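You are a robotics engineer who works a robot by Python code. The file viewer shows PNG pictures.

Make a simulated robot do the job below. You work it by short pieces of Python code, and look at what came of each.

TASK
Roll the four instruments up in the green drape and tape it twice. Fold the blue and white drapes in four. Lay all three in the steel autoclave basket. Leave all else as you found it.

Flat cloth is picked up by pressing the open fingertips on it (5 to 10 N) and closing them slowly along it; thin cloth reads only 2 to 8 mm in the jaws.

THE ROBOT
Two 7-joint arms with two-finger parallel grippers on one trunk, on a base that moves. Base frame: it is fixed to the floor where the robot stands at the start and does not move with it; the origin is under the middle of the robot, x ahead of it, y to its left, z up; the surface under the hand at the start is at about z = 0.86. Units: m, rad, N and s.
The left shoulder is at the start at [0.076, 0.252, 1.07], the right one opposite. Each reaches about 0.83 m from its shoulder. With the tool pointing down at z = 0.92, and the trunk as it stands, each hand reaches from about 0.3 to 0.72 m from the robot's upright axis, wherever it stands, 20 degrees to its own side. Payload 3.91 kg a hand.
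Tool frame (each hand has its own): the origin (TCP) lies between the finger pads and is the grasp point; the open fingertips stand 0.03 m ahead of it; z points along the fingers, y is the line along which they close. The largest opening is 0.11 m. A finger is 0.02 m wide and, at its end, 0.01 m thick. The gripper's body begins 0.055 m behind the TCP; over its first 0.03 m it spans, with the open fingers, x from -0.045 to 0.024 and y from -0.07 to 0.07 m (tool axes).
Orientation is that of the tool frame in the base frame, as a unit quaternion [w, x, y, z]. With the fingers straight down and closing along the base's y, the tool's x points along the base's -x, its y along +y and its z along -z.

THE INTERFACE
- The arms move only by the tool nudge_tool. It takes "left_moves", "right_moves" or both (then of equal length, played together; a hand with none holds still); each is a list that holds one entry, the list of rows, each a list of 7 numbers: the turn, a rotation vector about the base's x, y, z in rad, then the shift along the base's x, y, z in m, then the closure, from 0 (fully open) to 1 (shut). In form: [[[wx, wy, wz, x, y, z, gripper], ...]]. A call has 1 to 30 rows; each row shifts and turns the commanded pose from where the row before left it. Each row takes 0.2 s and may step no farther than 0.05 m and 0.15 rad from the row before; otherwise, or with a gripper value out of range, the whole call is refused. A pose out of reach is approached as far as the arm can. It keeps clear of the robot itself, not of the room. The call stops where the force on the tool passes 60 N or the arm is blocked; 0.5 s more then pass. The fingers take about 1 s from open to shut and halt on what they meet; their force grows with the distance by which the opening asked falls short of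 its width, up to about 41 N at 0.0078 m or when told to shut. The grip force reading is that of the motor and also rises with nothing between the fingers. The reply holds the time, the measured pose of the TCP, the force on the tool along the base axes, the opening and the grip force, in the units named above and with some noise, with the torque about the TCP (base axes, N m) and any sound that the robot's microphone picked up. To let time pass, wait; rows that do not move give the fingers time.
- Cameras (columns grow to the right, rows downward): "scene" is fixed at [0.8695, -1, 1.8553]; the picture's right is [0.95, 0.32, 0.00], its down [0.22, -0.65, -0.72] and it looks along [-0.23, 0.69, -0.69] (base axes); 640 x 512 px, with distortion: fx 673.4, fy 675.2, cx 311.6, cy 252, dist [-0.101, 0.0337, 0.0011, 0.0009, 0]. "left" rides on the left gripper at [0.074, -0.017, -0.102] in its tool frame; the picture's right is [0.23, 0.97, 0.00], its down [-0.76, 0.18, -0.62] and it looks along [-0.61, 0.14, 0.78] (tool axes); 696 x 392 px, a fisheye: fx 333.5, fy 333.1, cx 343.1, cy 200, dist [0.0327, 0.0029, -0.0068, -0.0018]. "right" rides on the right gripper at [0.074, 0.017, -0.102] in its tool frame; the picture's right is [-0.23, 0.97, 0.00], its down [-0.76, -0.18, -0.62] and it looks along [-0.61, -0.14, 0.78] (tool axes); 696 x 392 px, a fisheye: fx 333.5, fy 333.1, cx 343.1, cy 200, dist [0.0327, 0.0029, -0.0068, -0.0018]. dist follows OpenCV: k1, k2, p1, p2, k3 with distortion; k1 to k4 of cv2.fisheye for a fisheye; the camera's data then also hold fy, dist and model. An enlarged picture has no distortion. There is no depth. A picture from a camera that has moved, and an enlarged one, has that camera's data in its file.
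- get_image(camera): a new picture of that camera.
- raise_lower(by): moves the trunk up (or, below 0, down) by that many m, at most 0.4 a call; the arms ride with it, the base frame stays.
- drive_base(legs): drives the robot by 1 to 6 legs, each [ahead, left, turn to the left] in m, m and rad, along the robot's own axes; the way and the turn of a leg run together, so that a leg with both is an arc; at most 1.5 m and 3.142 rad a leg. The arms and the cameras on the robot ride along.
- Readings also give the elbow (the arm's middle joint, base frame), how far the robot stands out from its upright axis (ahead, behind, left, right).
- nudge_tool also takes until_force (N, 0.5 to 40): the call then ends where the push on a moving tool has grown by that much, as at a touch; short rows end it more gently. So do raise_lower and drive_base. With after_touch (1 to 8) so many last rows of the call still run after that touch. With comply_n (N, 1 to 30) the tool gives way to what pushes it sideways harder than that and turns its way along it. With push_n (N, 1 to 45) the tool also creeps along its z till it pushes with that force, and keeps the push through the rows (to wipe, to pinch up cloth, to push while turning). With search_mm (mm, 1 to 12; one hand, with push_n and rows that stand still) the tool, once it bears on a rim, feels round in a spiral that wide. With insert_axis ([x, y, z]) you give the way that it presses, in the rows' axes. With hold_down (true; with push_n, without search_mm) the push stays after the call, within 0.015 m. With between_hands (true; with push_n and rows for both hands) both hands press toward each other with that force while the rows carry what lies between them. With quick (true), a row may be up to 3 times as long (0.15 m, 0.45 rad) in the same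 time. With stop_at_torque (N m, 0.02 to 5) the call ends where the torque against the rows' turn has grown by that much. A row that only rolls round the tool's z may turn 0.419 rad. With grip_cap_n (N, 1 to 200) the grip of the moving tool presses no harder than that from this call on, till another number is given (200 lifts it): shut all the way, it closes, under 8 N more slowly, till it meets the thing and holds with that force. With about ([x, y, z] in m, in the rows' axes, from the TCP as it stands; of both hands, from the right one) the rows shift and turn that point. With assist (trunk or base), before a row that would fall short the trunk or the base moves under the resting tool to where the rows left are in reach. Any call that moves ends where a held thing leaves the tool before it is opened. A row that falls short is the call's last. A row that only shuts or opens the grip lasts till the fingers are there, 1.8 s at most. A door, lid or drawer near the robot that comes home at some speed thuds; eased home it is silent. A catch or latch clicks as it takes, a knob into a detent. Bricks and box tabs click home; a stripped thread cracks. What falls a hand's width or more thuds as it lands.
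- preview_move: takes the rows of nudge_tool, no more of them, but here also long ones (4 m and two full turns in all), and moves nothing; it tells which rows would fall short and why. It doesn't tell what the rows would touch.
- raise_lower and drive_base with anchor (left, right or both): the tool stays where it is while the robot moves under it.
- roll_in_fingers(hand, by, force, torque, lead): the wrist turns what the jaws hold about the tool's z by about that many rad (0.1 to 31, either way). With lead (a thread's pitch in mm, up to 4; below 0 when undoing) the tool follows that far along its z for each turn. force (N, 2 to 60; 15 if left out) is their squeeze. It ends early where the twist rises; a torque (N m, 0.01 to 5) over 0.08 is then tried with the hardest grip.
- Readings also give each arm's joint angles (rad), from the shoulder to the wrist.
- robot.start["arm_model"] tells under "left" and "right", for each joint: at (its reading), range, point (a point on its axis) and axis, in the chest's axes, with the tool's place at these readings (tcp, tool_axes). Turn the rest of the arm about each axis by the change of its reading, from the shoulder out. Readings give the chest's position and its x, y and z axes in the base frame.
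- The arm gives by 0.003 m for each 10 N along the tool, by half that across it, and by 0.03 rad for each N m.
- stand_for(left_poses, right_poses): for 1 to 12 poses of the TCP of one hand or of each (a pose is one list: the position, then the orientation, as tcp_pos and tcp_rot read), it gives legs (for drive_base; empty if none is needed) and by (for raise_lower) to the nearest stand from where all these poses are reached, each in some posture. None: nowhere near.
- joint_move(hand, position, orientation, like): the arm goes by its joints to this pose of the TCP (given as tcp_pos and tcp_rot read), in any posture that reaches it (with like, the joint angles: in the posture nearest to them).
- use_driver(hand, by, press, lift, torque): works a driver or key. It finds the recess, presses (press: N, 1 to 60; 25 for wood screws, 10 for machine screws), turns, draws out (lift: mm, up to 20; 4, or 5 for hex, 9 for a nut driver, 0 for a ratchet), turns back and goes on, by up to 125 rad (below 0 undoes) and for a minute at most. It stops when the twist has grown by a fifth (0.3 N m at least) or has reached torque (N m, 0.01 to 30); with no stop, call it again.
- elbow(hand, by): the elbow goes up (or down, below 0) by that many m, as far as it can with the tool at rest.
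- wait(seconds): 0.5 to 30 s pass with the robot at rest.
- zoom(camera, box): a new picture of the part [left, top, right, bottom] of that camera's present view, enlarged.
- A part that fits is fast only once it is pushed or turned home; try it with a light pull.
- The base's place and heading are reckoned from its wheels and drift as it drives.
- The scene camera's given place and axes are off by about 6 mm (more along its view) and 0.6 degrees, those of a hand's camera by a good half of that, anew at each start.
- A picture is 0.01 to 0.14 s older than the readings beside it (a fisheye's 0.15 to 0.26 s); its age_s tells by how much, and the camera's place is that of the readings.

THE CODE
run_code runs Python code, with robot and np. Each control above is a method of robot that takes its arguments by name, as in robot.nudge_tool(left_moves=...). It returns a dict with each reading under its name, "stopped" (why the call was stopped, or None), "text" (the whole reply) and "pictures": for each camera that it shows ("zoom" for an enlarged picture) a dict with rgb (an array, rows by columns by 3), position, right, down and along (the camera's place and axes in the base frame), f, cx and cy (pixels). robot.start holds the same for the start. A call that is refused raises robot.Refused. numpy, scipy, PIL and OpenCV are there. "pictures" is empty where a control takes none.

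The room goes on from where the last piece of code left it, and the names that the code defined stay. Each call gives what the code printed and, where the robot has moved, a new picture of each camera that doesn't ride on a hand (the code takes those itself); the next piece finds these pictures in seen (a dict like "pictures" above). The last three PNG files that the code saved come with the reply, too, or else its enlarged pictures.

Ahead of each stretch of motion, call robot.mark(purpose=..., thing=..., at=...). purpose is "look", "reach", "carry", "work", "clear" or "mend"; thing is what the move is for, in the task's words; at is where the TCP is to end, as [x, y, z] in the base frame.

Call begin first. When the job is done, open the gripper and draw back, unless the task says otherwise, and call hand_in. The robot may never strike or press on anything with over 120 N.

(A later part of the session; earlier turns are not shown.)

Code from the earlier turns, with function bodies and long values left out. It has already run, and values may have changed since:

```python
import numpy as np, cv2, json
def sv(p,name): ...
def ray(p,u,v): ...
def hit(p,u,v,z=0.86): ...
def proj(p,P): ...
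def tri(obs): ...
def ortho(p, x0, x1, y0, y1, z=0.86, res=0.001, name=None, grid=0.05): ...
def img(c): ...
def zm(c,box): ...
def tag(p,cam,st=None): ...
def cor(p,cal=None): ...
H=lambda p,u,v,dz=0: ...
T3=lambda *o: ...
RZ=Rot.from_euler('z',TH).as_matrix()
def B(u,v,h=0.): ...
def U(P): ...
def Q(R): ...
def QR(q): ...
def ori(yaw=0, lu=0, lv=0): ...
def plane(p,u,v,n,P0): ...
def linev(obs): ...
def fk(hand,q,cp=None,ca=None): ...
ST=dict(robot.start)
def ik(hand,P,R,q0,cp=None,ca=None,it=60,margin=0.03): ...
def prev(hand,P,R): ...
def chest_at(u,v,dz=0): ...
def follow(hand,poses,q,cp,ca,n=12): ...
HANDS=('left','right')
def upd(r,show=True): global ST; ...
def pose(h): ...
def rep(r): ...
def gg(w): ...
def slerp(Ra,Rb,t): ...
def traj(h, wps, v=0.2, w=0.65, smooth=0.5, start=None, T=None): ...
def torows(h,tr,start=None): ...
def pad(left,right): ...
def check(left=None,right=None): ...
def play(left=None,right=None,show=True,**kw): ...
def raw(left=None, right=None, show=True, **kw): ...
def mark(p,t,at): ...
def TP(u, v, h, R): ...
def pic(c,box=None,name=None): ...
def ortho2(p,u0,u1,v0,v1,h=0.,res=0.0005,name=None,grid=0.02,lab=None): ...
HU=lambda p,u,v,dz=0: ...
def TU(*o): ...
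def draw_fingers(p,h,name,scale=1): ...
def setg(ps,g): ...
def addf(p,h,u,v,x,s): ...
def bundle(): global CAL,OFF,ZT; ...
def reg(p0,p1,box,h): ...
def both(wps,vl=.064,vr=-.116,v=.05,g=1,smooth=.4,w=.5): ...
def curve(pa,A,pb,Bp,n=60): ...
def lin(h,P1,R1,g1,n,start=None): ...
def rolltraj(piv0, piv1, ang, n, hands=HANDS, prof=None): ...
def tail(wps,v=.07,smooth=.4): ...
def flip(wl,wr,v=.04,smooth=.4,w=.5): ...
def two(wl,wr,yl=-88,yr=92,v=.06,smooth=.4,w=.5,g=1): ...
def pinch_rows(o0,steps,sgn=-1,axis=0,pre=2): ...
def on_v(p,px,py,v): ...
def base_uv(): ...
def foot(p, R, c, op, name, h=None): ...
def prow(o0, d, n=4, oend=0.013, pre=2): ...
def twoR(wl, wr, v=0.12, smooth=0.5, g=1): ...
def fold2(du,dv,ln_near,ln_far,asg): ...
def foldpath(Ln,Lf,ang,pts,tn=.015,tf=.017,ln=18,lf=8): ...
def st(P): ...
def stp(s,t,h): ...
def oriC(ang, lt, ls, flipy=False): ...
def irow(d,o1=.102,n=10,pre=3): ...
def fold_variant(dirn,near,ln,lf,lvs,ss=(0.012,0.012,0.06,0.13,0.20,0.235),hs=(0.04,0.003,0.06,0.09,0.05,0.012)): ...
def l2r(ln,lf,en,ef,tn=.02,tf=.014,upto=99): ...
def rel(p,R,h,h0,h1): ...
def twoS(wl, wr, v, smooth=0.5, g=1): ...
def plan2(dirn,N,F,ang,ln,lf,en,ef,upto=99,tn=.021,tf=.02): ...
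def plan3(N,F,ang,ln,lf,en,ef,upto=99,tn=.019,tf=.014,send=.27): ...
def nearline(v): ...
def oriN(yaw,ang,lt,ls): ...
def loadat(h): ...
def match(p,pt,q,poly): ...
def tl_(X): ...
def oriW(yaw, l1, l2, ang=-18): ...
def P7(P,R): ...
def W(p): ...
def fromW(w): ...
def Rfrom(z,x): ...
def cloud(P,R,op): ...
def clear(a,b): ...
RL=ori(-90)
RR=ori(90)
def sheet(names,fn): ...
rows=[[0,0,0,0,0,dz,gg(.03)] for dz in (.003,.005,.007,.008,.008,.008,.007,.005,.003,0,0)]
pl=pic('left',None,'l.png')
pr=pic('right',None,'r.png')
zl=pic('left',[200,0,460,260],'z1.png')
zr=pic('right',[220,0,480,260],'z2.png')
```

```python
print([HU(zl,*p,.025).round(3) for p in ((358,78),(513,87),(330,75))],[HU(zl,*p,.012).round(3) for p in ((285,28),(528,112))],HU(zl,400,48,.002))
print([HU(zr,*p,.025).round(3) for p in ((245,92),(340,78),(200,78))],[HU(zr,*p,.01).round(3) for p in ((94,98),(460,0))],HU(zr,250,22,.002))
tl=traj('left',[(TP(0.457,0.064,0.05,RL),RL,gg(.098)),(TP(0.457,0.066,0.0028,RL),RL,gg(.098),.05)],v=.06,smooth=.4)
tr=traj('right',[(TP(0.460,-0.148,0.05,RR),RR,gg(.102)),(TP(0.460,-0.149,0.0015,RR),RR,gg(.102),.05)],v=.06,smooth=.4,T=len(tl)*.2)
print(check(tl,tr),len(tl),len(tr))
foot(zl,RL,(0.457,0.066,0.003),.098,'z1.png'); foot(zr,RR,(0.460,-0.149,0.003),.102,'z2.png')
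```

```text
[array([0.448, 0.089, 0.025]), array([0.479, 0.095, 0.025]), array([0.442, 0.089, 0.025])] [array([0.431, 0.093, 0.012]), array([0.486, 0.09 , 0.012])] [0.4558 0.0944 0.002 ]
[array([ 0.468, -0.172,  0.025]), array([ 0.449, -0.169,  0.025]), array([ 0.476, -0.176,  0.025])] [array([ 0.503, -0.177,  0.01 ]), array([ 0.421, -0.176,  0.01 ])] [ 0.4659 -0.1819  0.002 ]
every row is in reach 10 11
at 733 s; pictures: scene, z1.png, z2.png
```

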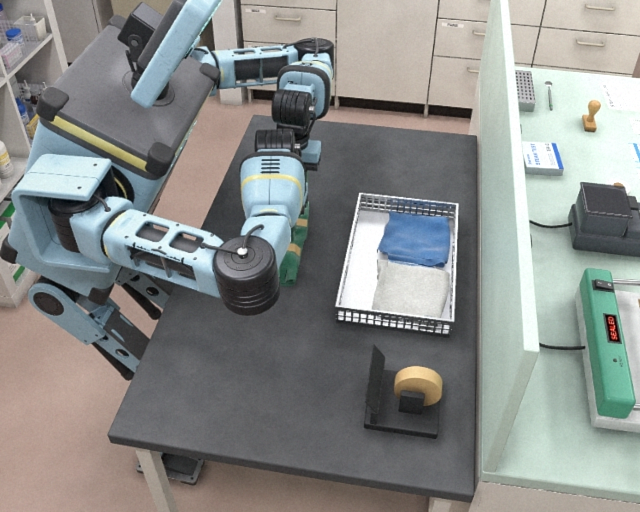

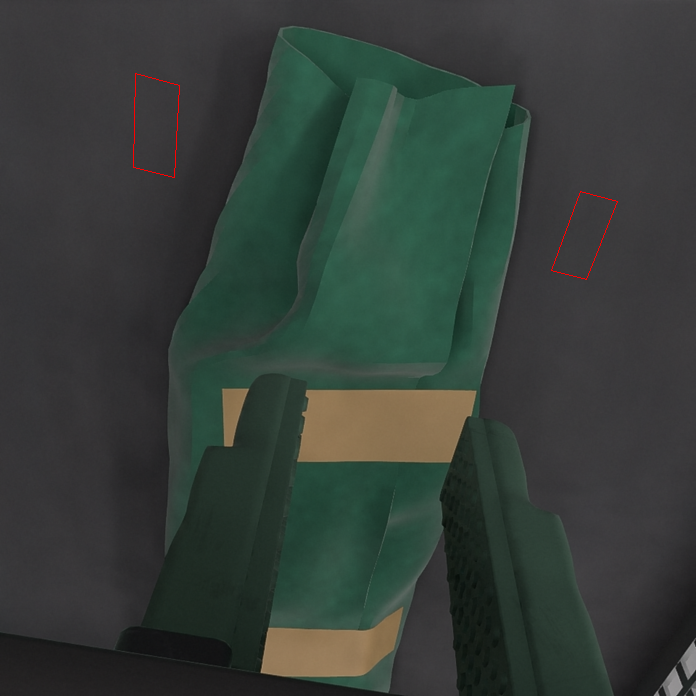

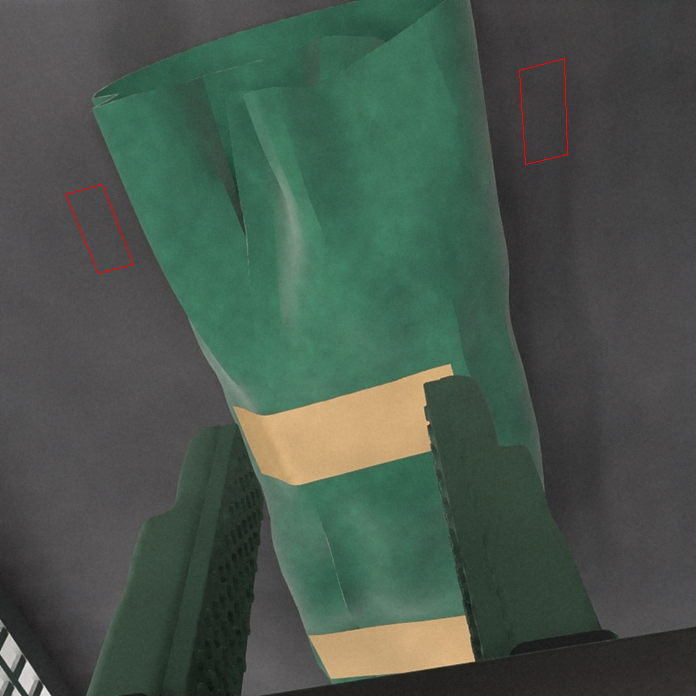

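```python
mark('mend','green roll',tl[-1][0])
play(tl,tr,grip_cap_n=200)
F0={h:RZ.T@np.array(ST[h+'_ft_force']) for h in HANDS}; T0={h:RZ.T@np.array(ST[h+'_ft_torque']) for h in HANDS}
os_=(.086,.074,.063,.053,.044,.036,.029,.024)
raw([[0,0,0,0,-0.0004*(o<.06),0,gg(o)] for o in os_],[[0,0,0,0,0.0004*(o<.06),0,gg(o)] for o in os_])
pl=pic('left',None,'l.png')
pr=pic('right',None,'r.png')
```

```text
t 735.3 stopped: None
  left uvh [0.4575 0.0659 0.0329] tip [0.4574 0.0659 0.0029] z [-0.  0. -1.] F [-0.4  1.  -1.2] open 0.0977 gf 0.0 q [ 1.83  0.69 -1.46  2.29  1.41 -1.66  0.01]
  right uvh [ 0.4598 -0.1489  0.0319] tip [ 0.4597 -0.149   0.0019] z [-0. -0. -1.] F [ 0.2 -0.6  0.4] open 0.1014 gf 0.1 q [ 1.93  0.52 -1.57  2.2   1.44 -1.59  0.12]
  | left joints allow a turn about the tool's z of: [2.967, -2.967]
  | right joints allow a turn about the tool's z of: [2.967, -3.142]
  | stops so far: 2, the hardest at 64 N
t 748.2 stopped: None
  left uvh [0.4577 0.0638 0.033 ] tip [0.4576 0.0639 0.003 ] z [-0.  0. -1.] F [-0.3  0.7 -1. ] open 0.0229 gf 0.3 q [ 1.83  0.68 -1.46  2.28  1.41 -1.66  0.01]
  right uvh [ 0.4593 -0.1471  0.0321] tip [ 0.4593 -0.1472  0.0021] z [-0. -0. -1.] F [-0.3 -0.9 -0.1] open 0.0231 gf 2.3 q [ 1.93  0.51 -1.57  2.2   1.44 -1.59  0.12]
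  | left joints allow a turn about the tool's z of: [2.967, -2.967]
  | right joints allow a turn about the tool's z of: [2.967, -3.142]
  | stops so far: 2, the hardest at 64 N
at 748 s; pictures: scene, l.png, r.png
```

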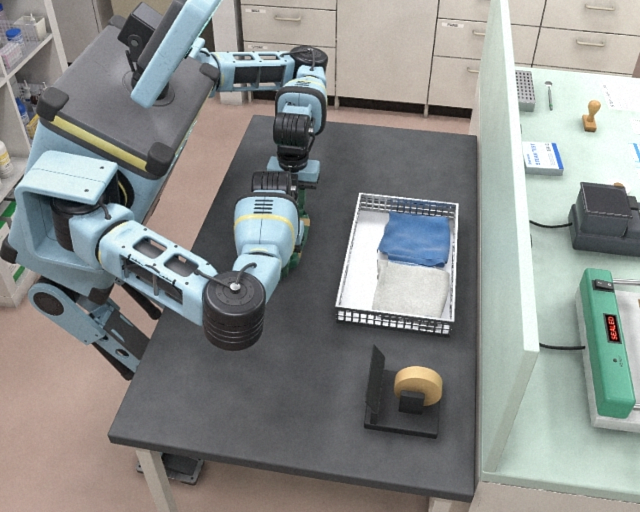

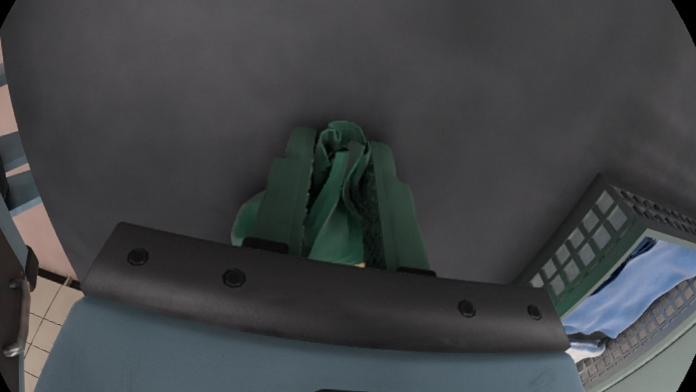

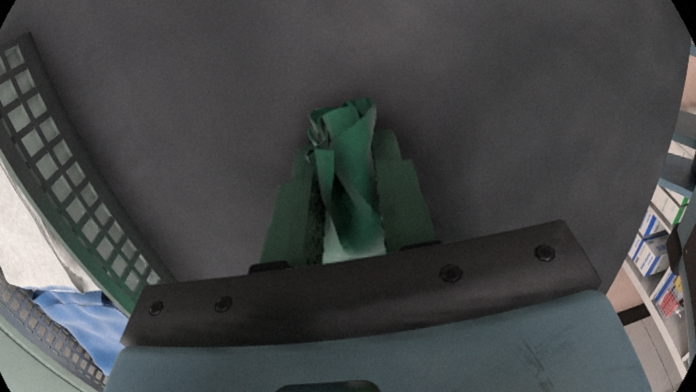

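```python
zl=pic('left',[260,95,430,275],'z1.png')
zr=pic('right',[260,85,430,275],'z2.png')
ps=pic('scene',[255,180,345,300],'z3.png')
```

```text
at 748 s; pictures: z1.png, z2.png, z3.png
```

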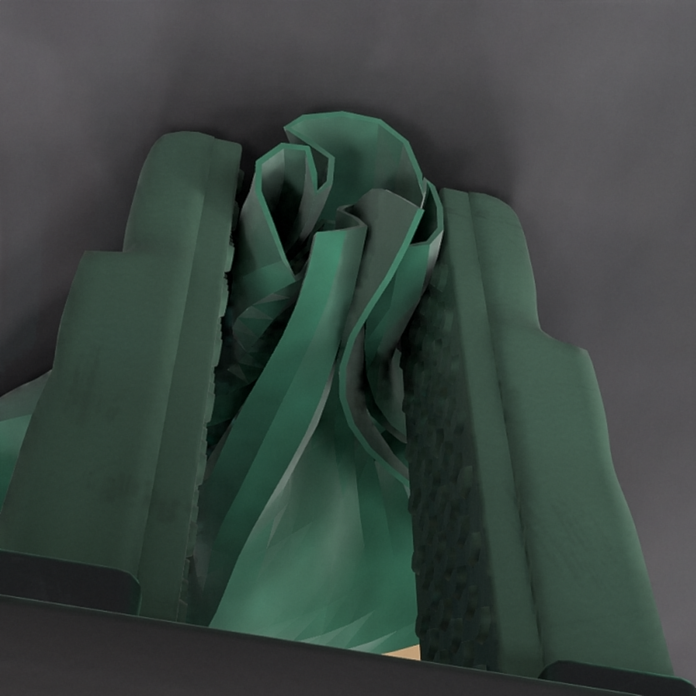

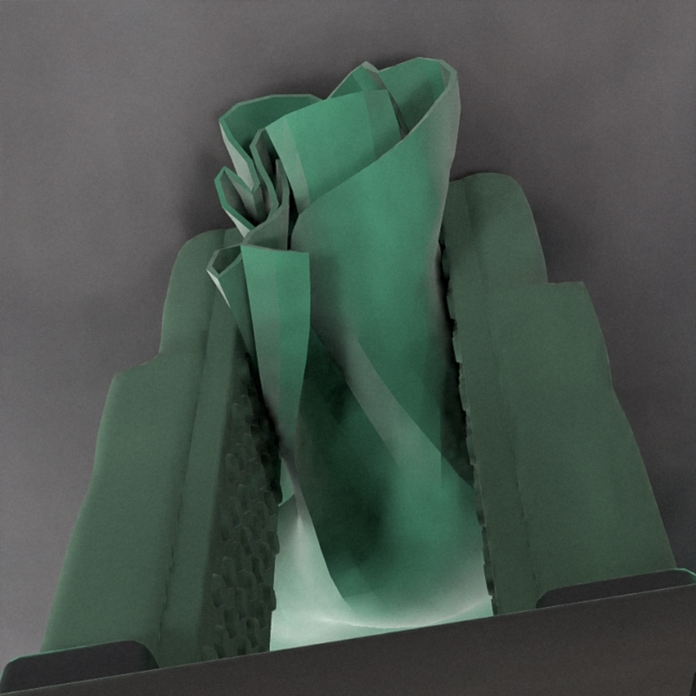

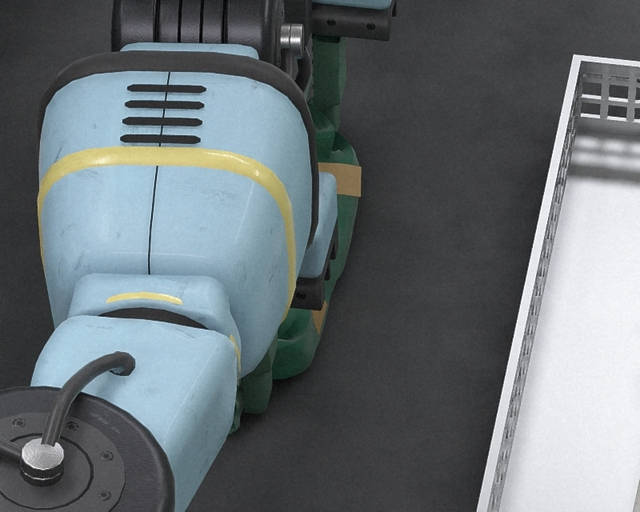

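```python
os_=(.02,.016,.012,0,0,0)
dl=(-.002,-.002,-.0015,-.0005,0,0); dr=(.001,.001,.0005,.0005,0,0)
raw([[0,0,0,0,d,0,gg(o)] for o,d in zip(os_,dl)],[[0,0,0,0,d,0,gg(o)] for o,d in zip(os_,dr)],grip_cap_n=200)
for h in HANDS: print(h,loadat(h))
zl=pic('left',[260,95,430,275],'z1.png')
zr=pic('right',[260,85,430,275],'z2.png')
ps=pic('scene',[255,180,345,300],'z3.png')
```

```text
t 754.6 stopped: None
  left uvh [0.4573 0.0579 0.0332] tip [0.4572 0.058  0.0032] z [-0.  0. -1.] F [ 1.   2.4 -0.5] open 0.0062 gf 20.6 q [ 1.83  0.66 -1.46  2.28  1.41 -1.66  0.03]
  right uvh [ 0.4597 -0.1443  0.0321] tip [ 0.4596 -0.1445  0.0021] z [-0.   -0.01 -1.  ] F [-2.  -1.4 -0.2] open 0.0209 gf 41.0 q [ 1.93  0.5  -1.57  2.19  1.44 -1.59  0.12]
  | left joints allow a turn about the tool's z of: [2.967, -2.967]
  | right joints allow a turn about the tool's z of: [2.967, -3.142]
  | stops so far: 2, the hardest at 64 N
left (array([1.3, 1.4, 0.7]), array([ 0.038, -0.086,  0.02 ]), 'load at u', np.float64(0.0669), 'v', np.float64(-0.0069))
right (array([-2.2, -0.8, -0.6]), array([-0.051, -0.003,  0.27 ]), 'load at u', np.float64(-0.1163), 'v', np.float64(0.0456))
at 755 s; pictures: scene, z1.png, z2.png, z3.png
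```

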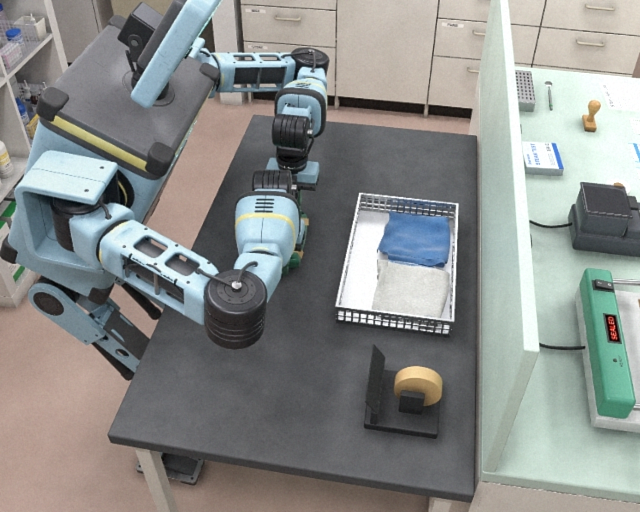

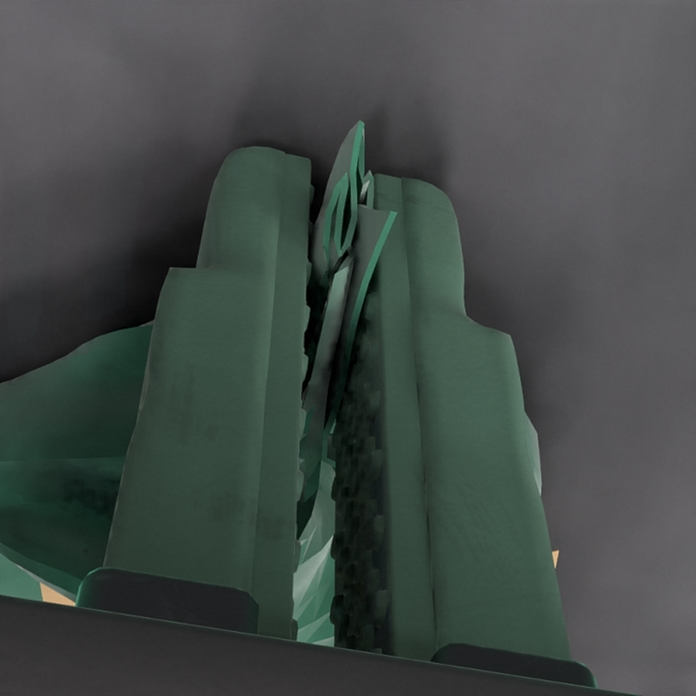

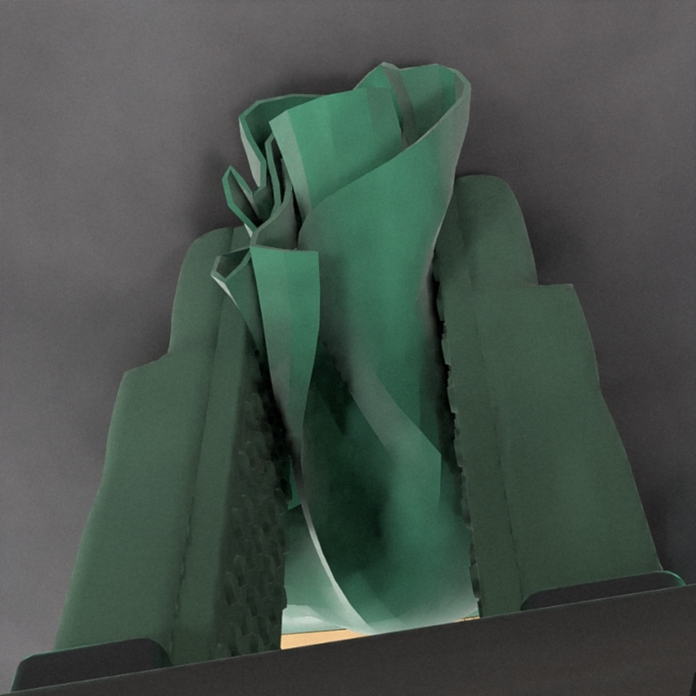

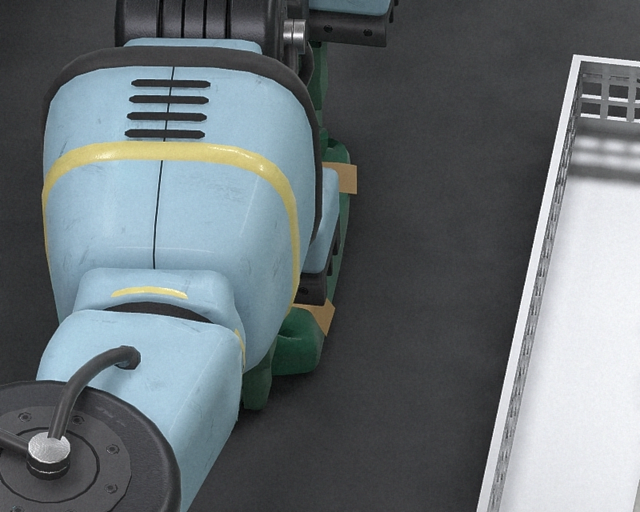

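```python
mark('carry','green roll',TP(0.65,0.012,0.02,RL))
rows=[[0,0,0,0,0,0,1.0]]*2+[[0,0,0,0,0,dz,1.0] for dz in (.002,.004,.005,.005,.005,.004,0,0)]
raw(rows,rows,grip_cap_n=100)
for h in HANDS: print(h,loadat(h))
zl=pic('left',[220,80,470,275],'z1.png')
zr=pic('right',[220,80,470,275],'z2.png')
ps=pic('scene',[255,180,345,300],'z3.png')
```

```text
t 756.7 stopped: None
  left uvh [0.458  0.0583 0.0575] tip [0.458  0.0584 0.0275] z [ 0.  0. -1.] F [ 1.7  1.3 -2.2] open 0.0053 gf 40.7 q [ 1.87  0.65 -1.42  2.28  1.48 -1.7   0.04]
  right uvh [ 0.4597 -0.1444  0.0566] tip [ 0.4597 -0.1444  0.0266] z [ 0. -0. -1.] F [-2.1 -0.6 -2.3] open 0.0209 gf 40.7 q [ 1.98  0.5  -1.54  2.2   1.51 -1.61  0.12]
  | left joints allow a turn about the tool's z of: [2.967, -2.967]
  | right joints allow a turn about the tool's z of: [2.793, -3.142]
  | stops so far: 2, the hardest at 64 N
left (array([ 2.1,  0.3, -1. ]), array([ 0.04 , -0.006,  0.01 ]), 'load at u', np.float64(0.0562), 'v', np.float64(-0.0304))
right (array([-2.3,  0. , -2.7]), array([-0.12 ,  0.007,  0.3  ]), 'load at u', np.float64(-0.023), 'v', np.float64(0.0449))
at 757 s; pictures: scene, z1.png, z2.png, z3.png
```

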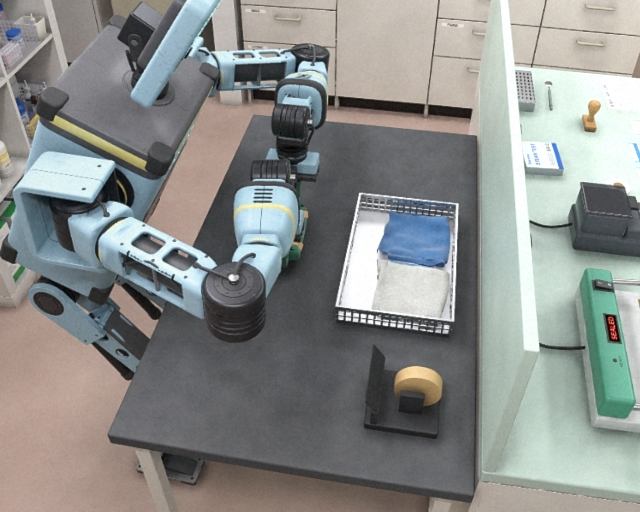

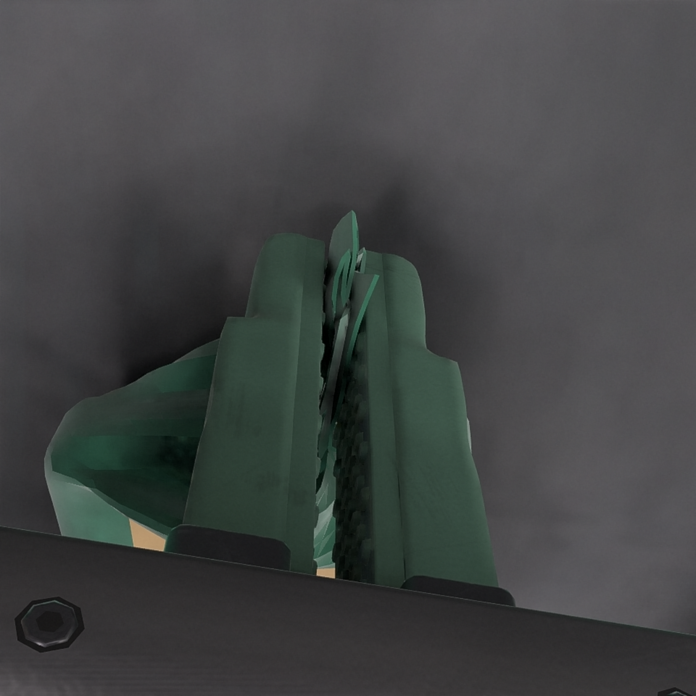

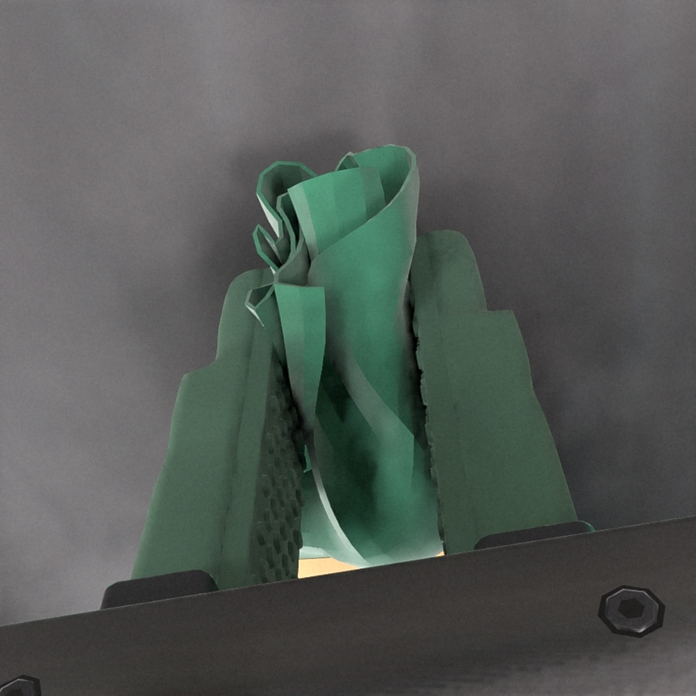

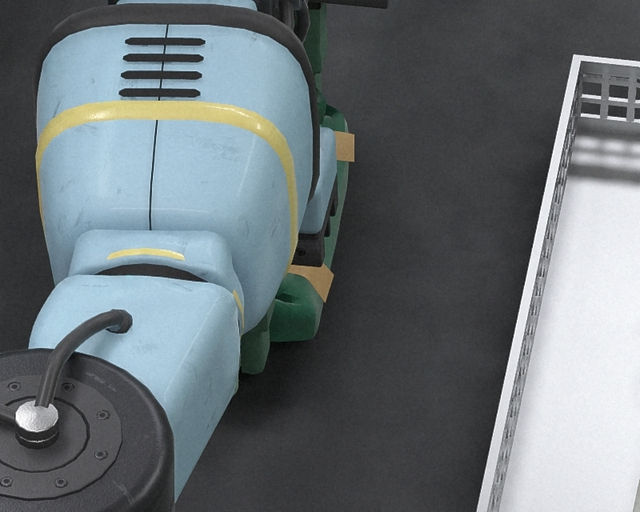

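```python
print('bump',HU(zl,46,468,.035),HU(zl,46,468,.045),'far',on_v(ps,352,150,0.0),on_v(ps,322,330,-0.12),on_v(ps,318,340,-0.125))
pL=U(pose('left')[0]+pose('left')[1][:,2]*.03); pR=U(pose('right')[0]+pose('right')[1][:,2]*.03)
RL2=pose('left')[1]; RR2=pose('right')[1]
D=[(0.02,-0.003,0.03),(0.07,-0.013,0.047),(0.17,-0.035,0.047),(0.202,-0.042,0.04)]
tl,tr=twoS([(*(pL+d),RL2) for d in np.array(D)],[(*(pR+d),RR2) for d in np.array(D)],v=[.05,.07,.08,.06],smooth=.6)
t=check(tl,tr);print(t,len(tl),len(tr), np.ptp([a[0]-b[0] for a,b in zip(tl,tr)],axis=0))
if t.startswith('every'):
    mark('carry','green roll',TP(pL[0]+.2,pL[1]-.042,0.017,RL2))
    play(tl,tr)
    for h in HANDS: print(h,loadat(h))
    pl=pic('left',None,'l.png')
    pr=pic('right',None,'r.png')
    ps=pic('scene',[320,180,470,340],'z3.png')
```

```text
bump [0.4117 0.0117 0.035 ] [0.4143 0.0216 0.045 ] far [0.4976 0.     0.045 ] [ 0.5045 -0.12    0.0307] [ 0.5034 -0.125   0.0285]
every row is in reach 20 20 [0. 0. 0.]
t 761.2 stopped: None
  left uvh [0.6596 0.0161 0.0975] tip [0.6595 0.0161 0.0675] z [-0.  0. -1.] F [ 0.9  1.8 -2.4] open 0.0053 gf 41.0 q [ 2.01  0.34 -1.4   1.41  1.49 -1.71 -0.51]
  right uvh [ 0.6611 -0.1858  0.096 ] tip [ 0.661  -0.1859  0.066 ] z [-0.   -0.01 -1.  ] F [-2.3 -1.2 -1.9] open 0.0209 gf 40.4 q [ 2.05  0.44 -1.48  1.46  1.55 -1.66 -0.55]
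  | left joints allow a turn about the tool's z of: [2.443, -3.491]
  | right joints allow a turn about the tool's z of: [3.491, -2.443]
  | stops so far: 2, the hardest at 64 N
left (array([ 1.2,  0.8, -1.2]), array([ 0.056, -0.099,  0.02 ]), 'load at u', np.float64(-0.0518), 'v', np.float64(-0.0261))
right (array([-2.5, -0.5, -2.3]), array([-0.134, -0.021,  0.29 ]), 'load at u', np.float64(-0.0417), 'v', np.float64(0.0513))
at 761 s; pictures: scene, l.png, r.png, z3.png
```

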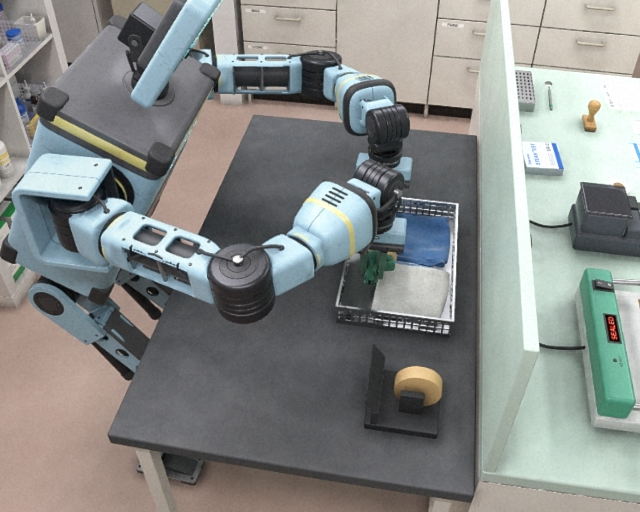

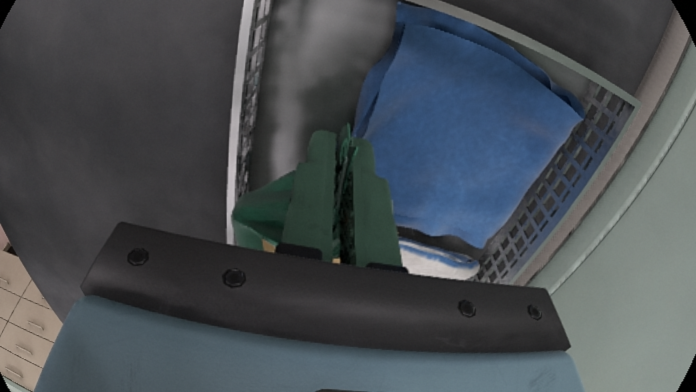

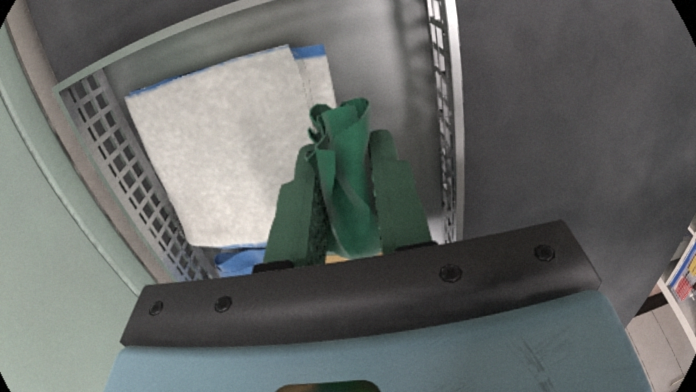

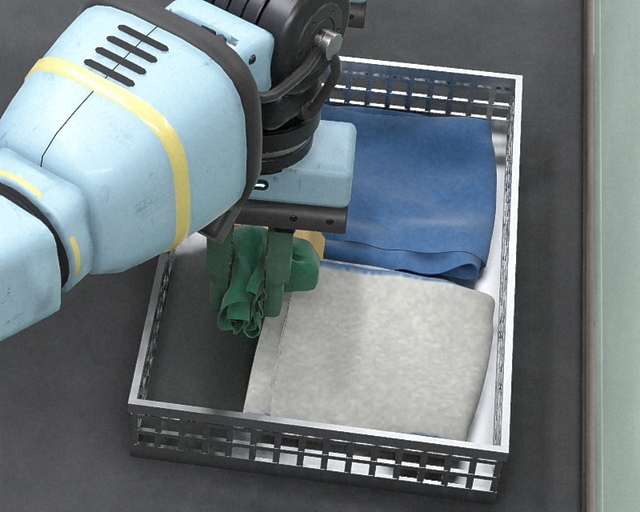

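```python
ri=HU(pl,237,195,.05); bu=HU(pl,232,214,.078); print('rim inner',ri,HU(pr,447,20,.05),'bump',bu)
du=max(0,0.008-(bu[0]-ri[0])); print(du)
rows=[[0,0,0,du*k,0,dz,1.0] for k,dz in ((.6,-.003),(.4,-.007),(0,-.01),(0,-.01),(0,-.008),(0,-.005))]
raw(rows,rows,show=False)
rows=[[0,0,0,0,0,-.002,1.0]]*6
raw(rows,rows,until_force=2.5)
for h in HANDS: print(h,loadat(h))
pl=pic('left',None,'l.png')
pr=pic('right',None,'r.png')
ps=pic('scene',[320,180,470,340],'z3.png')
```

```text
rim inner [ 0.6101 -0.034   0.05  ] [ 0.6069 -0.2356  0.05  ] bump [ 0.6145 -0.0229  0.078 ]
0.0036263275455798924
t 764.6 stopped: None
  left uvh [0.6629 0.0161 0.0424] tip [0.6629 0.0162 0.0124] z [-0.  0. -1.] F [ 1.2  1.7 -1.5] open 0.0053 gf 40.8 q [ 1.92  0.33 -1.44  1.4   1.42 -1.64 -0.52]
  right uvh [ 0.6643 -0.1859  0.0408] tip [ 0.6642 -0.1861  0.0108] z [-0. -0. -1.] F [-2.  -1.1 -0.9] open 0.0209 gf 41.1 q [ 1.98  0.43 -1.53  1.45  1.49 -1.57 -0.56]
  | left joints allow a turn about the tool's z of: [2.443, -3.491]
  | right joints allow a turn about the tool's z of: [3.491, -2.443]
  | stops so far: 2, the hardest at 64 N
left (array([ 1.5,  0.7, -0.3]), array([ 0.042, -0.057,  0.02 ]), 'load at u', np.float64(-0.0375), 'v', np.float64(-0.072))
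right (array([-2.2, -0.5, -1.3]), array([-0.061, -0.001,  0.27 ]), 'load at u', np.float64(-0.0516), 'v', np.float64(0.0355))
at 765 s; pictures: scene, l.png, r.png, z3.png
```

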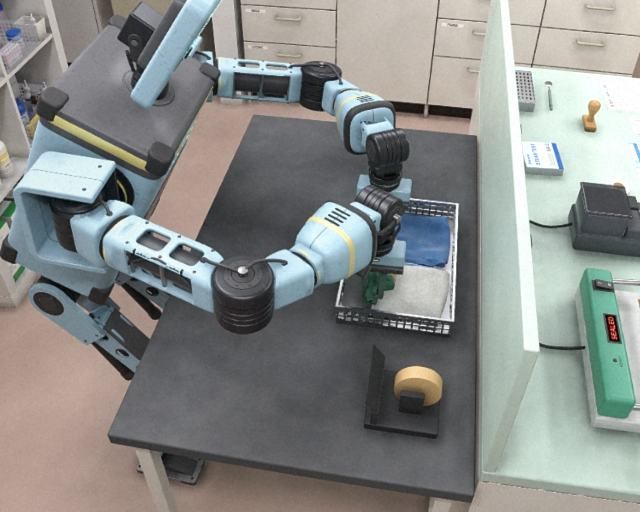

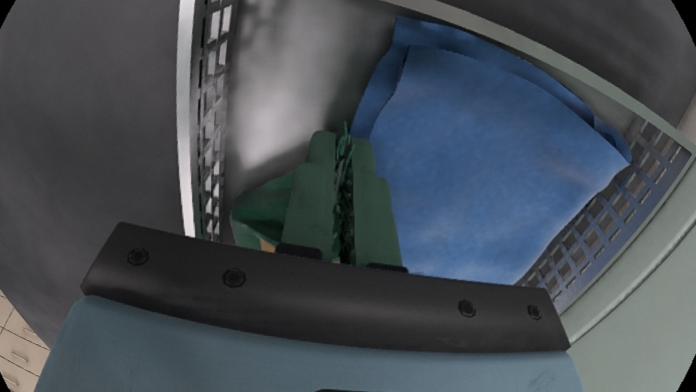

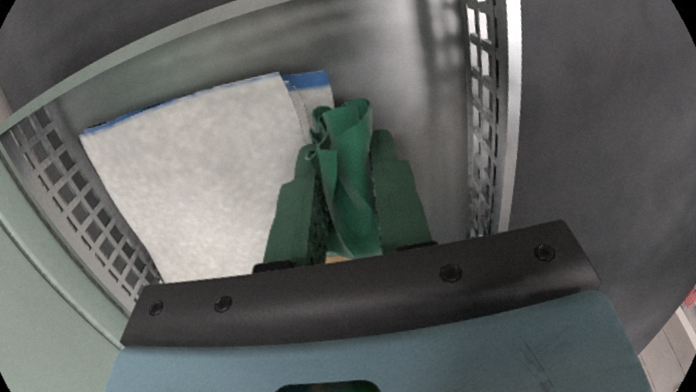

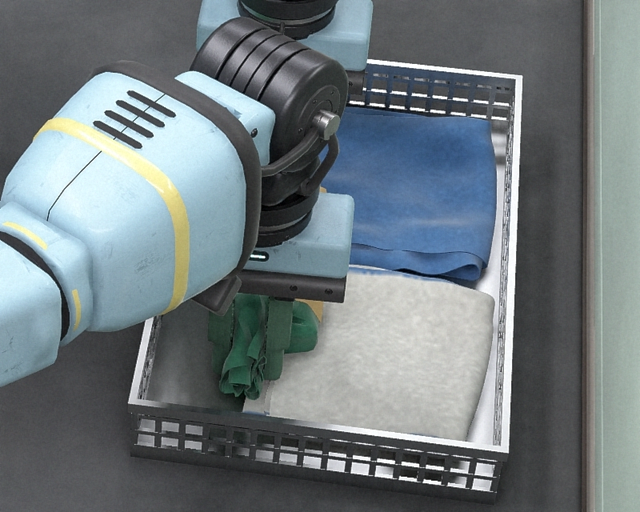

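```python
PL,RL2=pose('left'); PR,RR2=pose('right'); V=lambda *a: RZ@np.array(a,float)
tl=traj('left',[(PL+V(-.011,0,0),RL2,gg(.028),.012),(PL+V(-.007,0.002,.015),RL2,gg(.038),.025),(PL+V(-.007,0.012,.085),RL2,gg(.045),.07)],smooth=.3)
tr=traj('right',[(PR+V(-.0105,0,0),RR2,gg(.042),.0115),(PR+V(-.006,-0.002,.015),RR2,gg(.052),.025),(PR+V(-.006,-0.012,.085),RR2,gg(.055),.07)],smooth=.3,T=len(tl)*.2)
print(check(tl,tr),len(tl),len(tr))
mark('clear','green roll',tl[-1][0])
play(tl,tr,grip_cap_n=200)
for h in HANDS: print(h,loadat(h))
pl=pic('left',None,'l.png')
pr=pic('right',None,'r.png')
ps=pic('scene',[320,180,470,340],'z3.png')
```

```text
every row is in reach 15 15
t 768.0 stopped: None
  left uvh [0.6554 0.028  0.1281] tip [0.6554 0.028  0.0981] z [ 0.  0. -1.] F [-0.5  0.7 -1.1] open 0.0444 gf 0.0 q [ 2.04  0.37 -1.37  1.44  1.52 -1.76 -0.5 ]
  right uvh [ 0.6589 -0.198   0.1268] tip [ 0.6589 -0.198   0.0968] z [ 0. -0. -1.] F [-0.4 -0.5 -0.6] open 0.055 gf 0.0 q [ 2.1   0.47 -1.46  1.48  1.59 -1.7  -0.55]
  | left joints allow a turn about the tool's z of: [2.443, -3.491]
  | right joints allow a turn about the tool's z of: [3.491, -2.443]
  | stops so far: 2, the hardest at 64 N
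left (array([-0.1, -0.3,  0.1]), array([ 0.056, -0.028, -0.02 ]), 'load at u', np.float64(0.3272), 'v', np.float64(0.6496))
right (array([-0.6,  0.2, -1. ]), array([ 0.006, -0.031, -0.03 ]), 'load at u', np.float64(-0.0485), 'v', np.float64(0.0))
at 768 s; pictures: scene, l.png, r.png, z3.png
```

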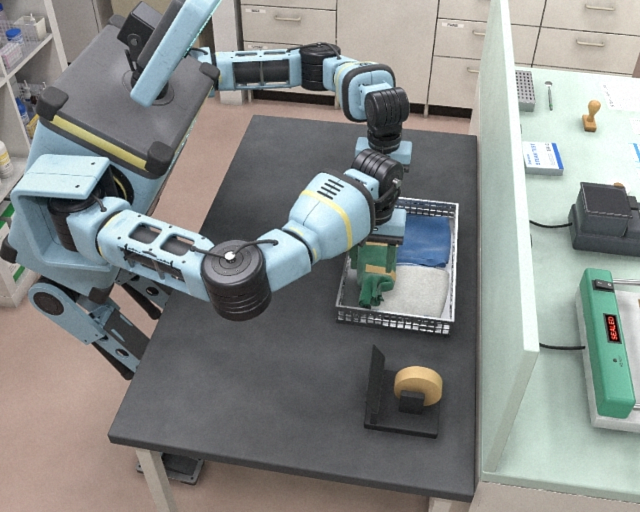

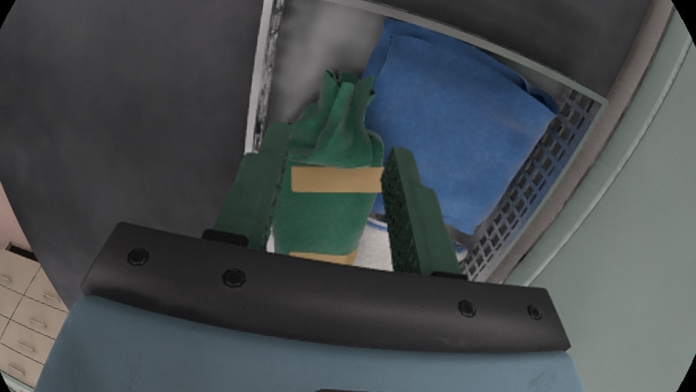

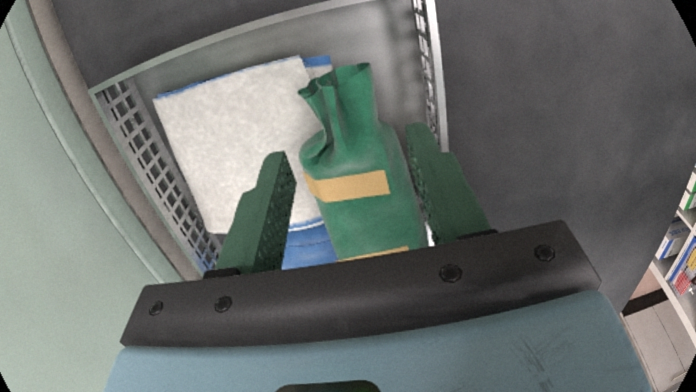

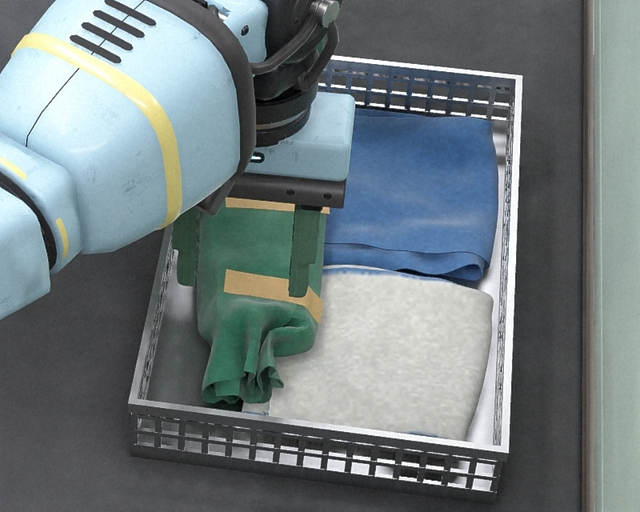

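```python
zl=pic('left',[255,60,415,275],'z1.png')
zr=pic('right',[270,55,440,270],'z2.png')
zs=pic('scene',[355,232,415,312],'z3.png')
```

```text
at 768 s; pictures: z1.png, z2.png, z3.png
```

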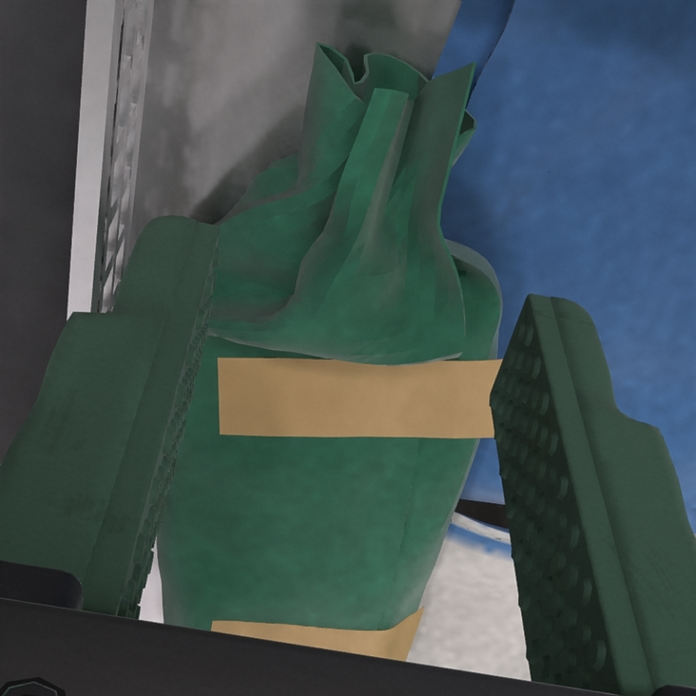

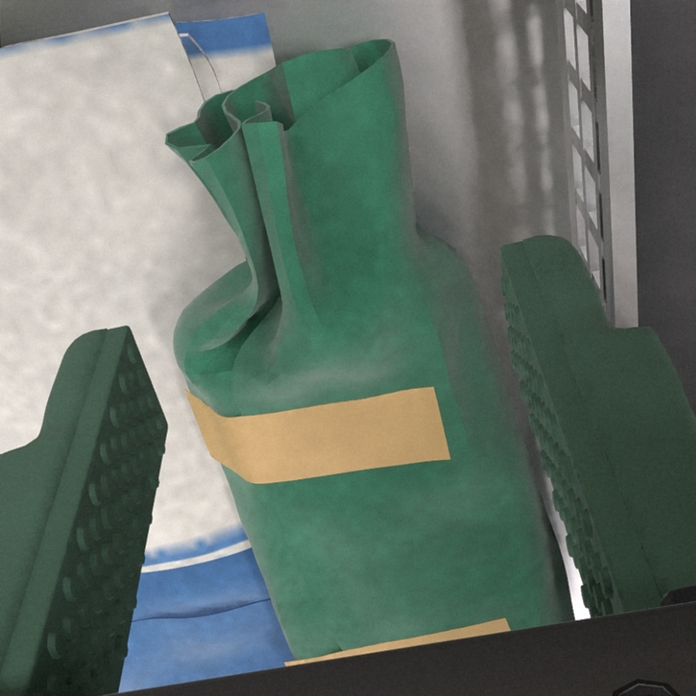

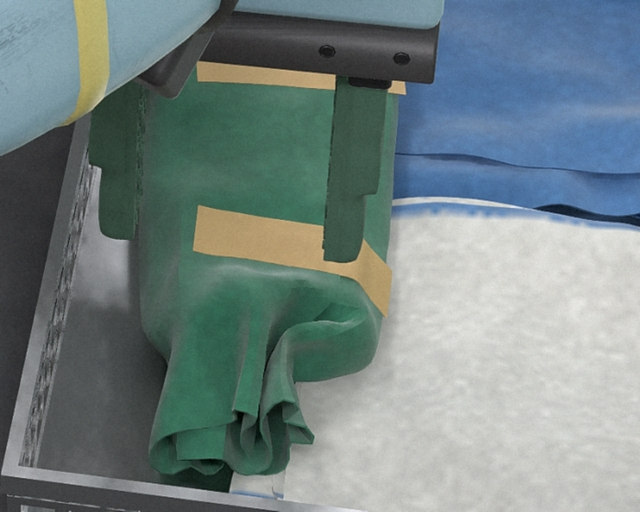

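```python
Rq=ori(80,0,0)
tr=traj('right',[(TP(0.63,-0.225,0.13,RR),RR,gg(.07)),(TP(0.44,-0.35,0.17,Rq),Rq,0.0)],v=.14)
print(check(None,tr))
mark('clear','green roll',tr[-1][0])
play(None,tr)
zs=pic('scene',[335,205,435,305],'z1.png')
zs2=pic('scene',[368,225,418,275],'z2.png')
zl=pic('left',[320,120,420,220],'z3.png')
```

```text
every row is in reach
t 771.0 stopped: None
  left uvh [0.6554 0.0284 0.1279] tip [0.6555 0.0284 0.0979] z [ 0.  0. -1.] F [-0.4  0.9 -1. ] open 0.0444 gf 0.2 q [ 2.06  0.37 -1.38  1.44  1.53 -1.75 -0.5 ]
  right uvh [ 0.4394 -0.3503  0.2001] tip [ 0.4395 -0.3503  0.1701] z [ 0.  0. -1.] F [-0.4 -0.4 -0.2] open 0.1096 gf 0.1 q [ 2.24  1.18 -1.27  2.34  1.95 -1.84 -0.17]
  | right joints allow a turn about the tool's z of: [3.142, -2.793]
  | stops so far: 2, the hardest at 64 N
at 771 s; pictures: scene, z1.png, z2.png, z3.png
```

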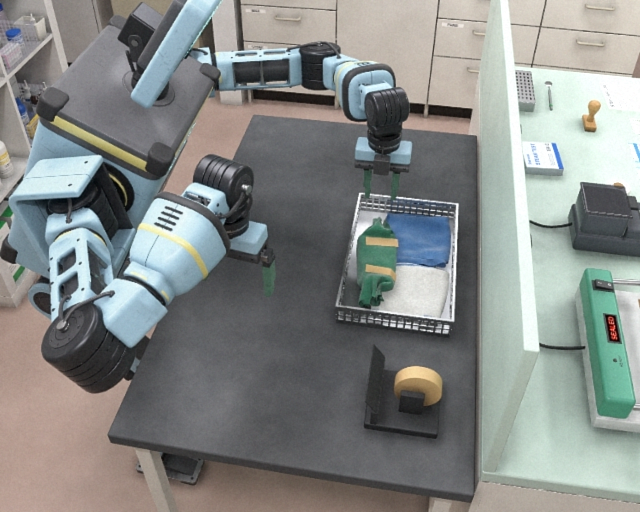

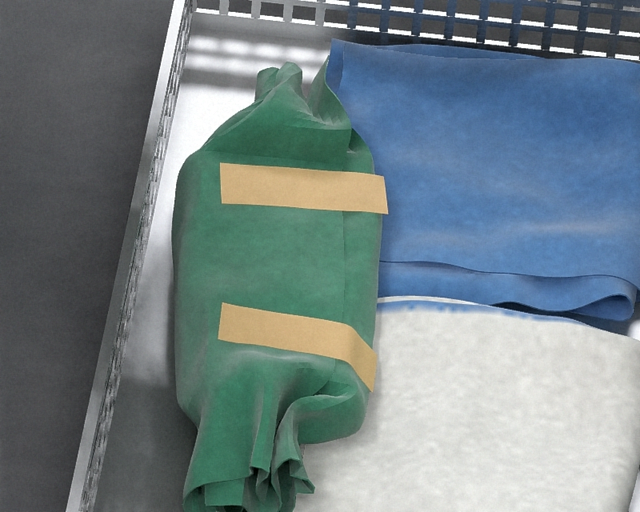

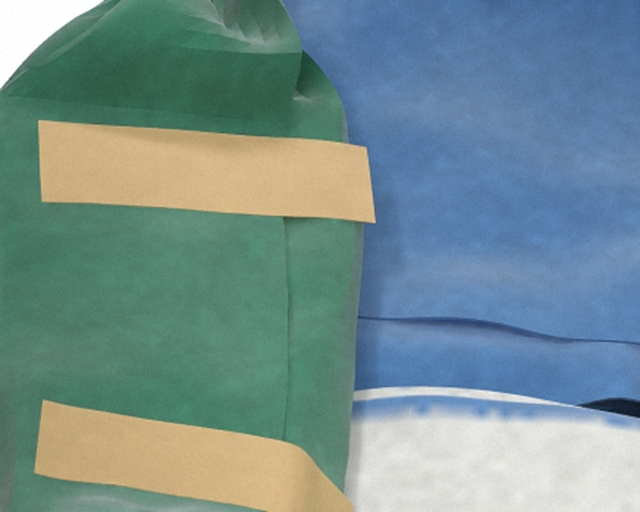

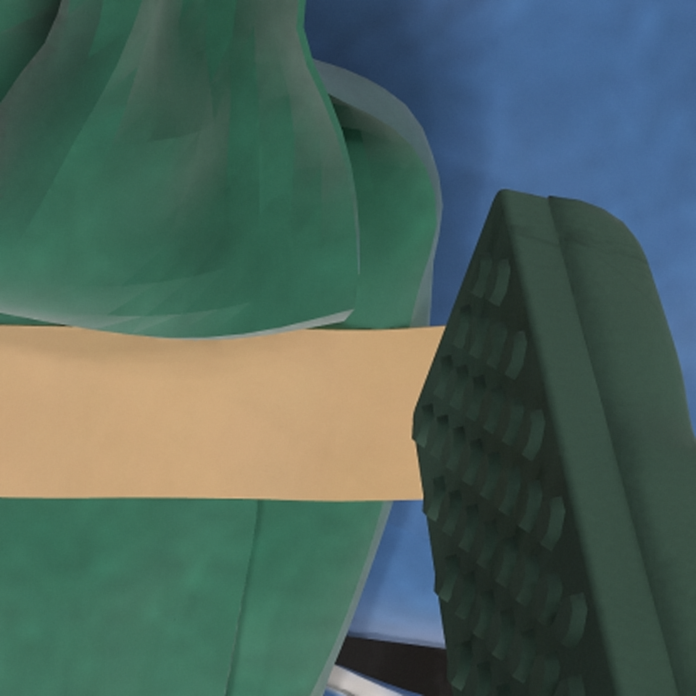

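```python
zl=pic('left',[255,60,415,275],None)
a,e=TU((zs2,39,121),(zl,218,358)); print('near-left',a,e)
b,e=TU((zs2,42,201),(zl,220,435)); print('near-right',b,e)
c_,e=TU((zs2,285,216),(zl,411,437)); print('seam at right edge',c_,e)
print('far corners',on_v(zs2,367,147,a[1]-0.001),on_v(zs2,376,223,c_[1]))
print('roll side',on_v(zs2,358,260,c_[1]-.005))
print('tape1',TU((zs2,43,401),(zl,212,621)))
print('left tip by scene', on_v(seen['scene'] if False else pic('scene',[350,165,410,215],'z1.png'),320,256,0.028))
```

```text
near-left [ 0.632  -0.031   0.0277] [0.0011 0.0011]
near-right [ 0.6355 -0.0544  0.0265] [0.0012 0.0012]
seam at right edge [ 0.6842 -0.0466  0.0226] [0.0002 0.0002]
far corners [ 0.6995 -0.032   0.0313] [ 0.7032 -0.0466  0.0235]
roll side [ 0.7003 -0.0516  0.0172]
tape1 (array([ 0.6428, -0.118 ,  0.0307]), array([0.0009, 0.0009]))
left tip by scene [0.6512 0.028  0.1124]
at 771 s; pictures: z1.png
```

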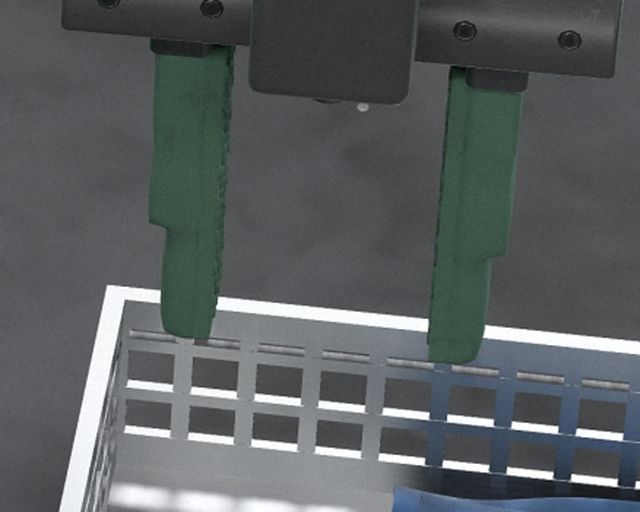

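```python
for hh in (.025,.035): print(HU(zl,411,437,hh),HU(zl,445,360,hh),HU(zl,488,400,hh))
tl=traj('left',[(TP(0.675,-0.005,0.08,RL),RL,gg(.015)),(TP(0.691,-0.036,0.048,RL),RL,1.0,.05)],v=.07,smooth=.4)
print(check(tl))
mark('mend','tape',TP(0.691,-0.036,0.02,RL))
play(tl)
zl=pic('left',[240,40,440,240],'z1.png')
zs2=pic('scene',[360,205,430,275],'z2.png')
```

```text
[ 0.6835 -0.0449  0.025 ] [ 0.6855 -0.0207  0.025 ] [ 0.6989 -0.0294  0.025 ]
[ 0.6813 -0.0375  0.035 ] [ 0.6833 -0.0146  0.035 ] [ 0.696  -0.0229  0.035 ]
every row is in reach
t 773.3 stopped: None
  left uvh [ 0.6914 -0.0359  0.0782] tip [ 0.6914 -0.036   0.0482] z [-0. -0. -1.] F [-0.5  1.  -0.9] open 0.0 gf 31.4 q [ 2.    0.14 -1.42  1.13  1.45 -1.66 -0.59]
  right uvh [ 0.4398 -0.3503  0.2001] tip [ 0.4399 -0.3502  0.1701] z [ 0.  0. -1.] F [-0.2 -0.2 -0.3] open 0.1096 gf 0.0 q [ 2.24  1.18 -1.28  2.34  1.95 -1.84 -0.18]
  | left joints allow a turn about the tool's z of: [2.269, -3.665]
  | stops so far: 2, the hardest at 64 N
at 773 s; pictures: scene, z1.png, z2.png
```

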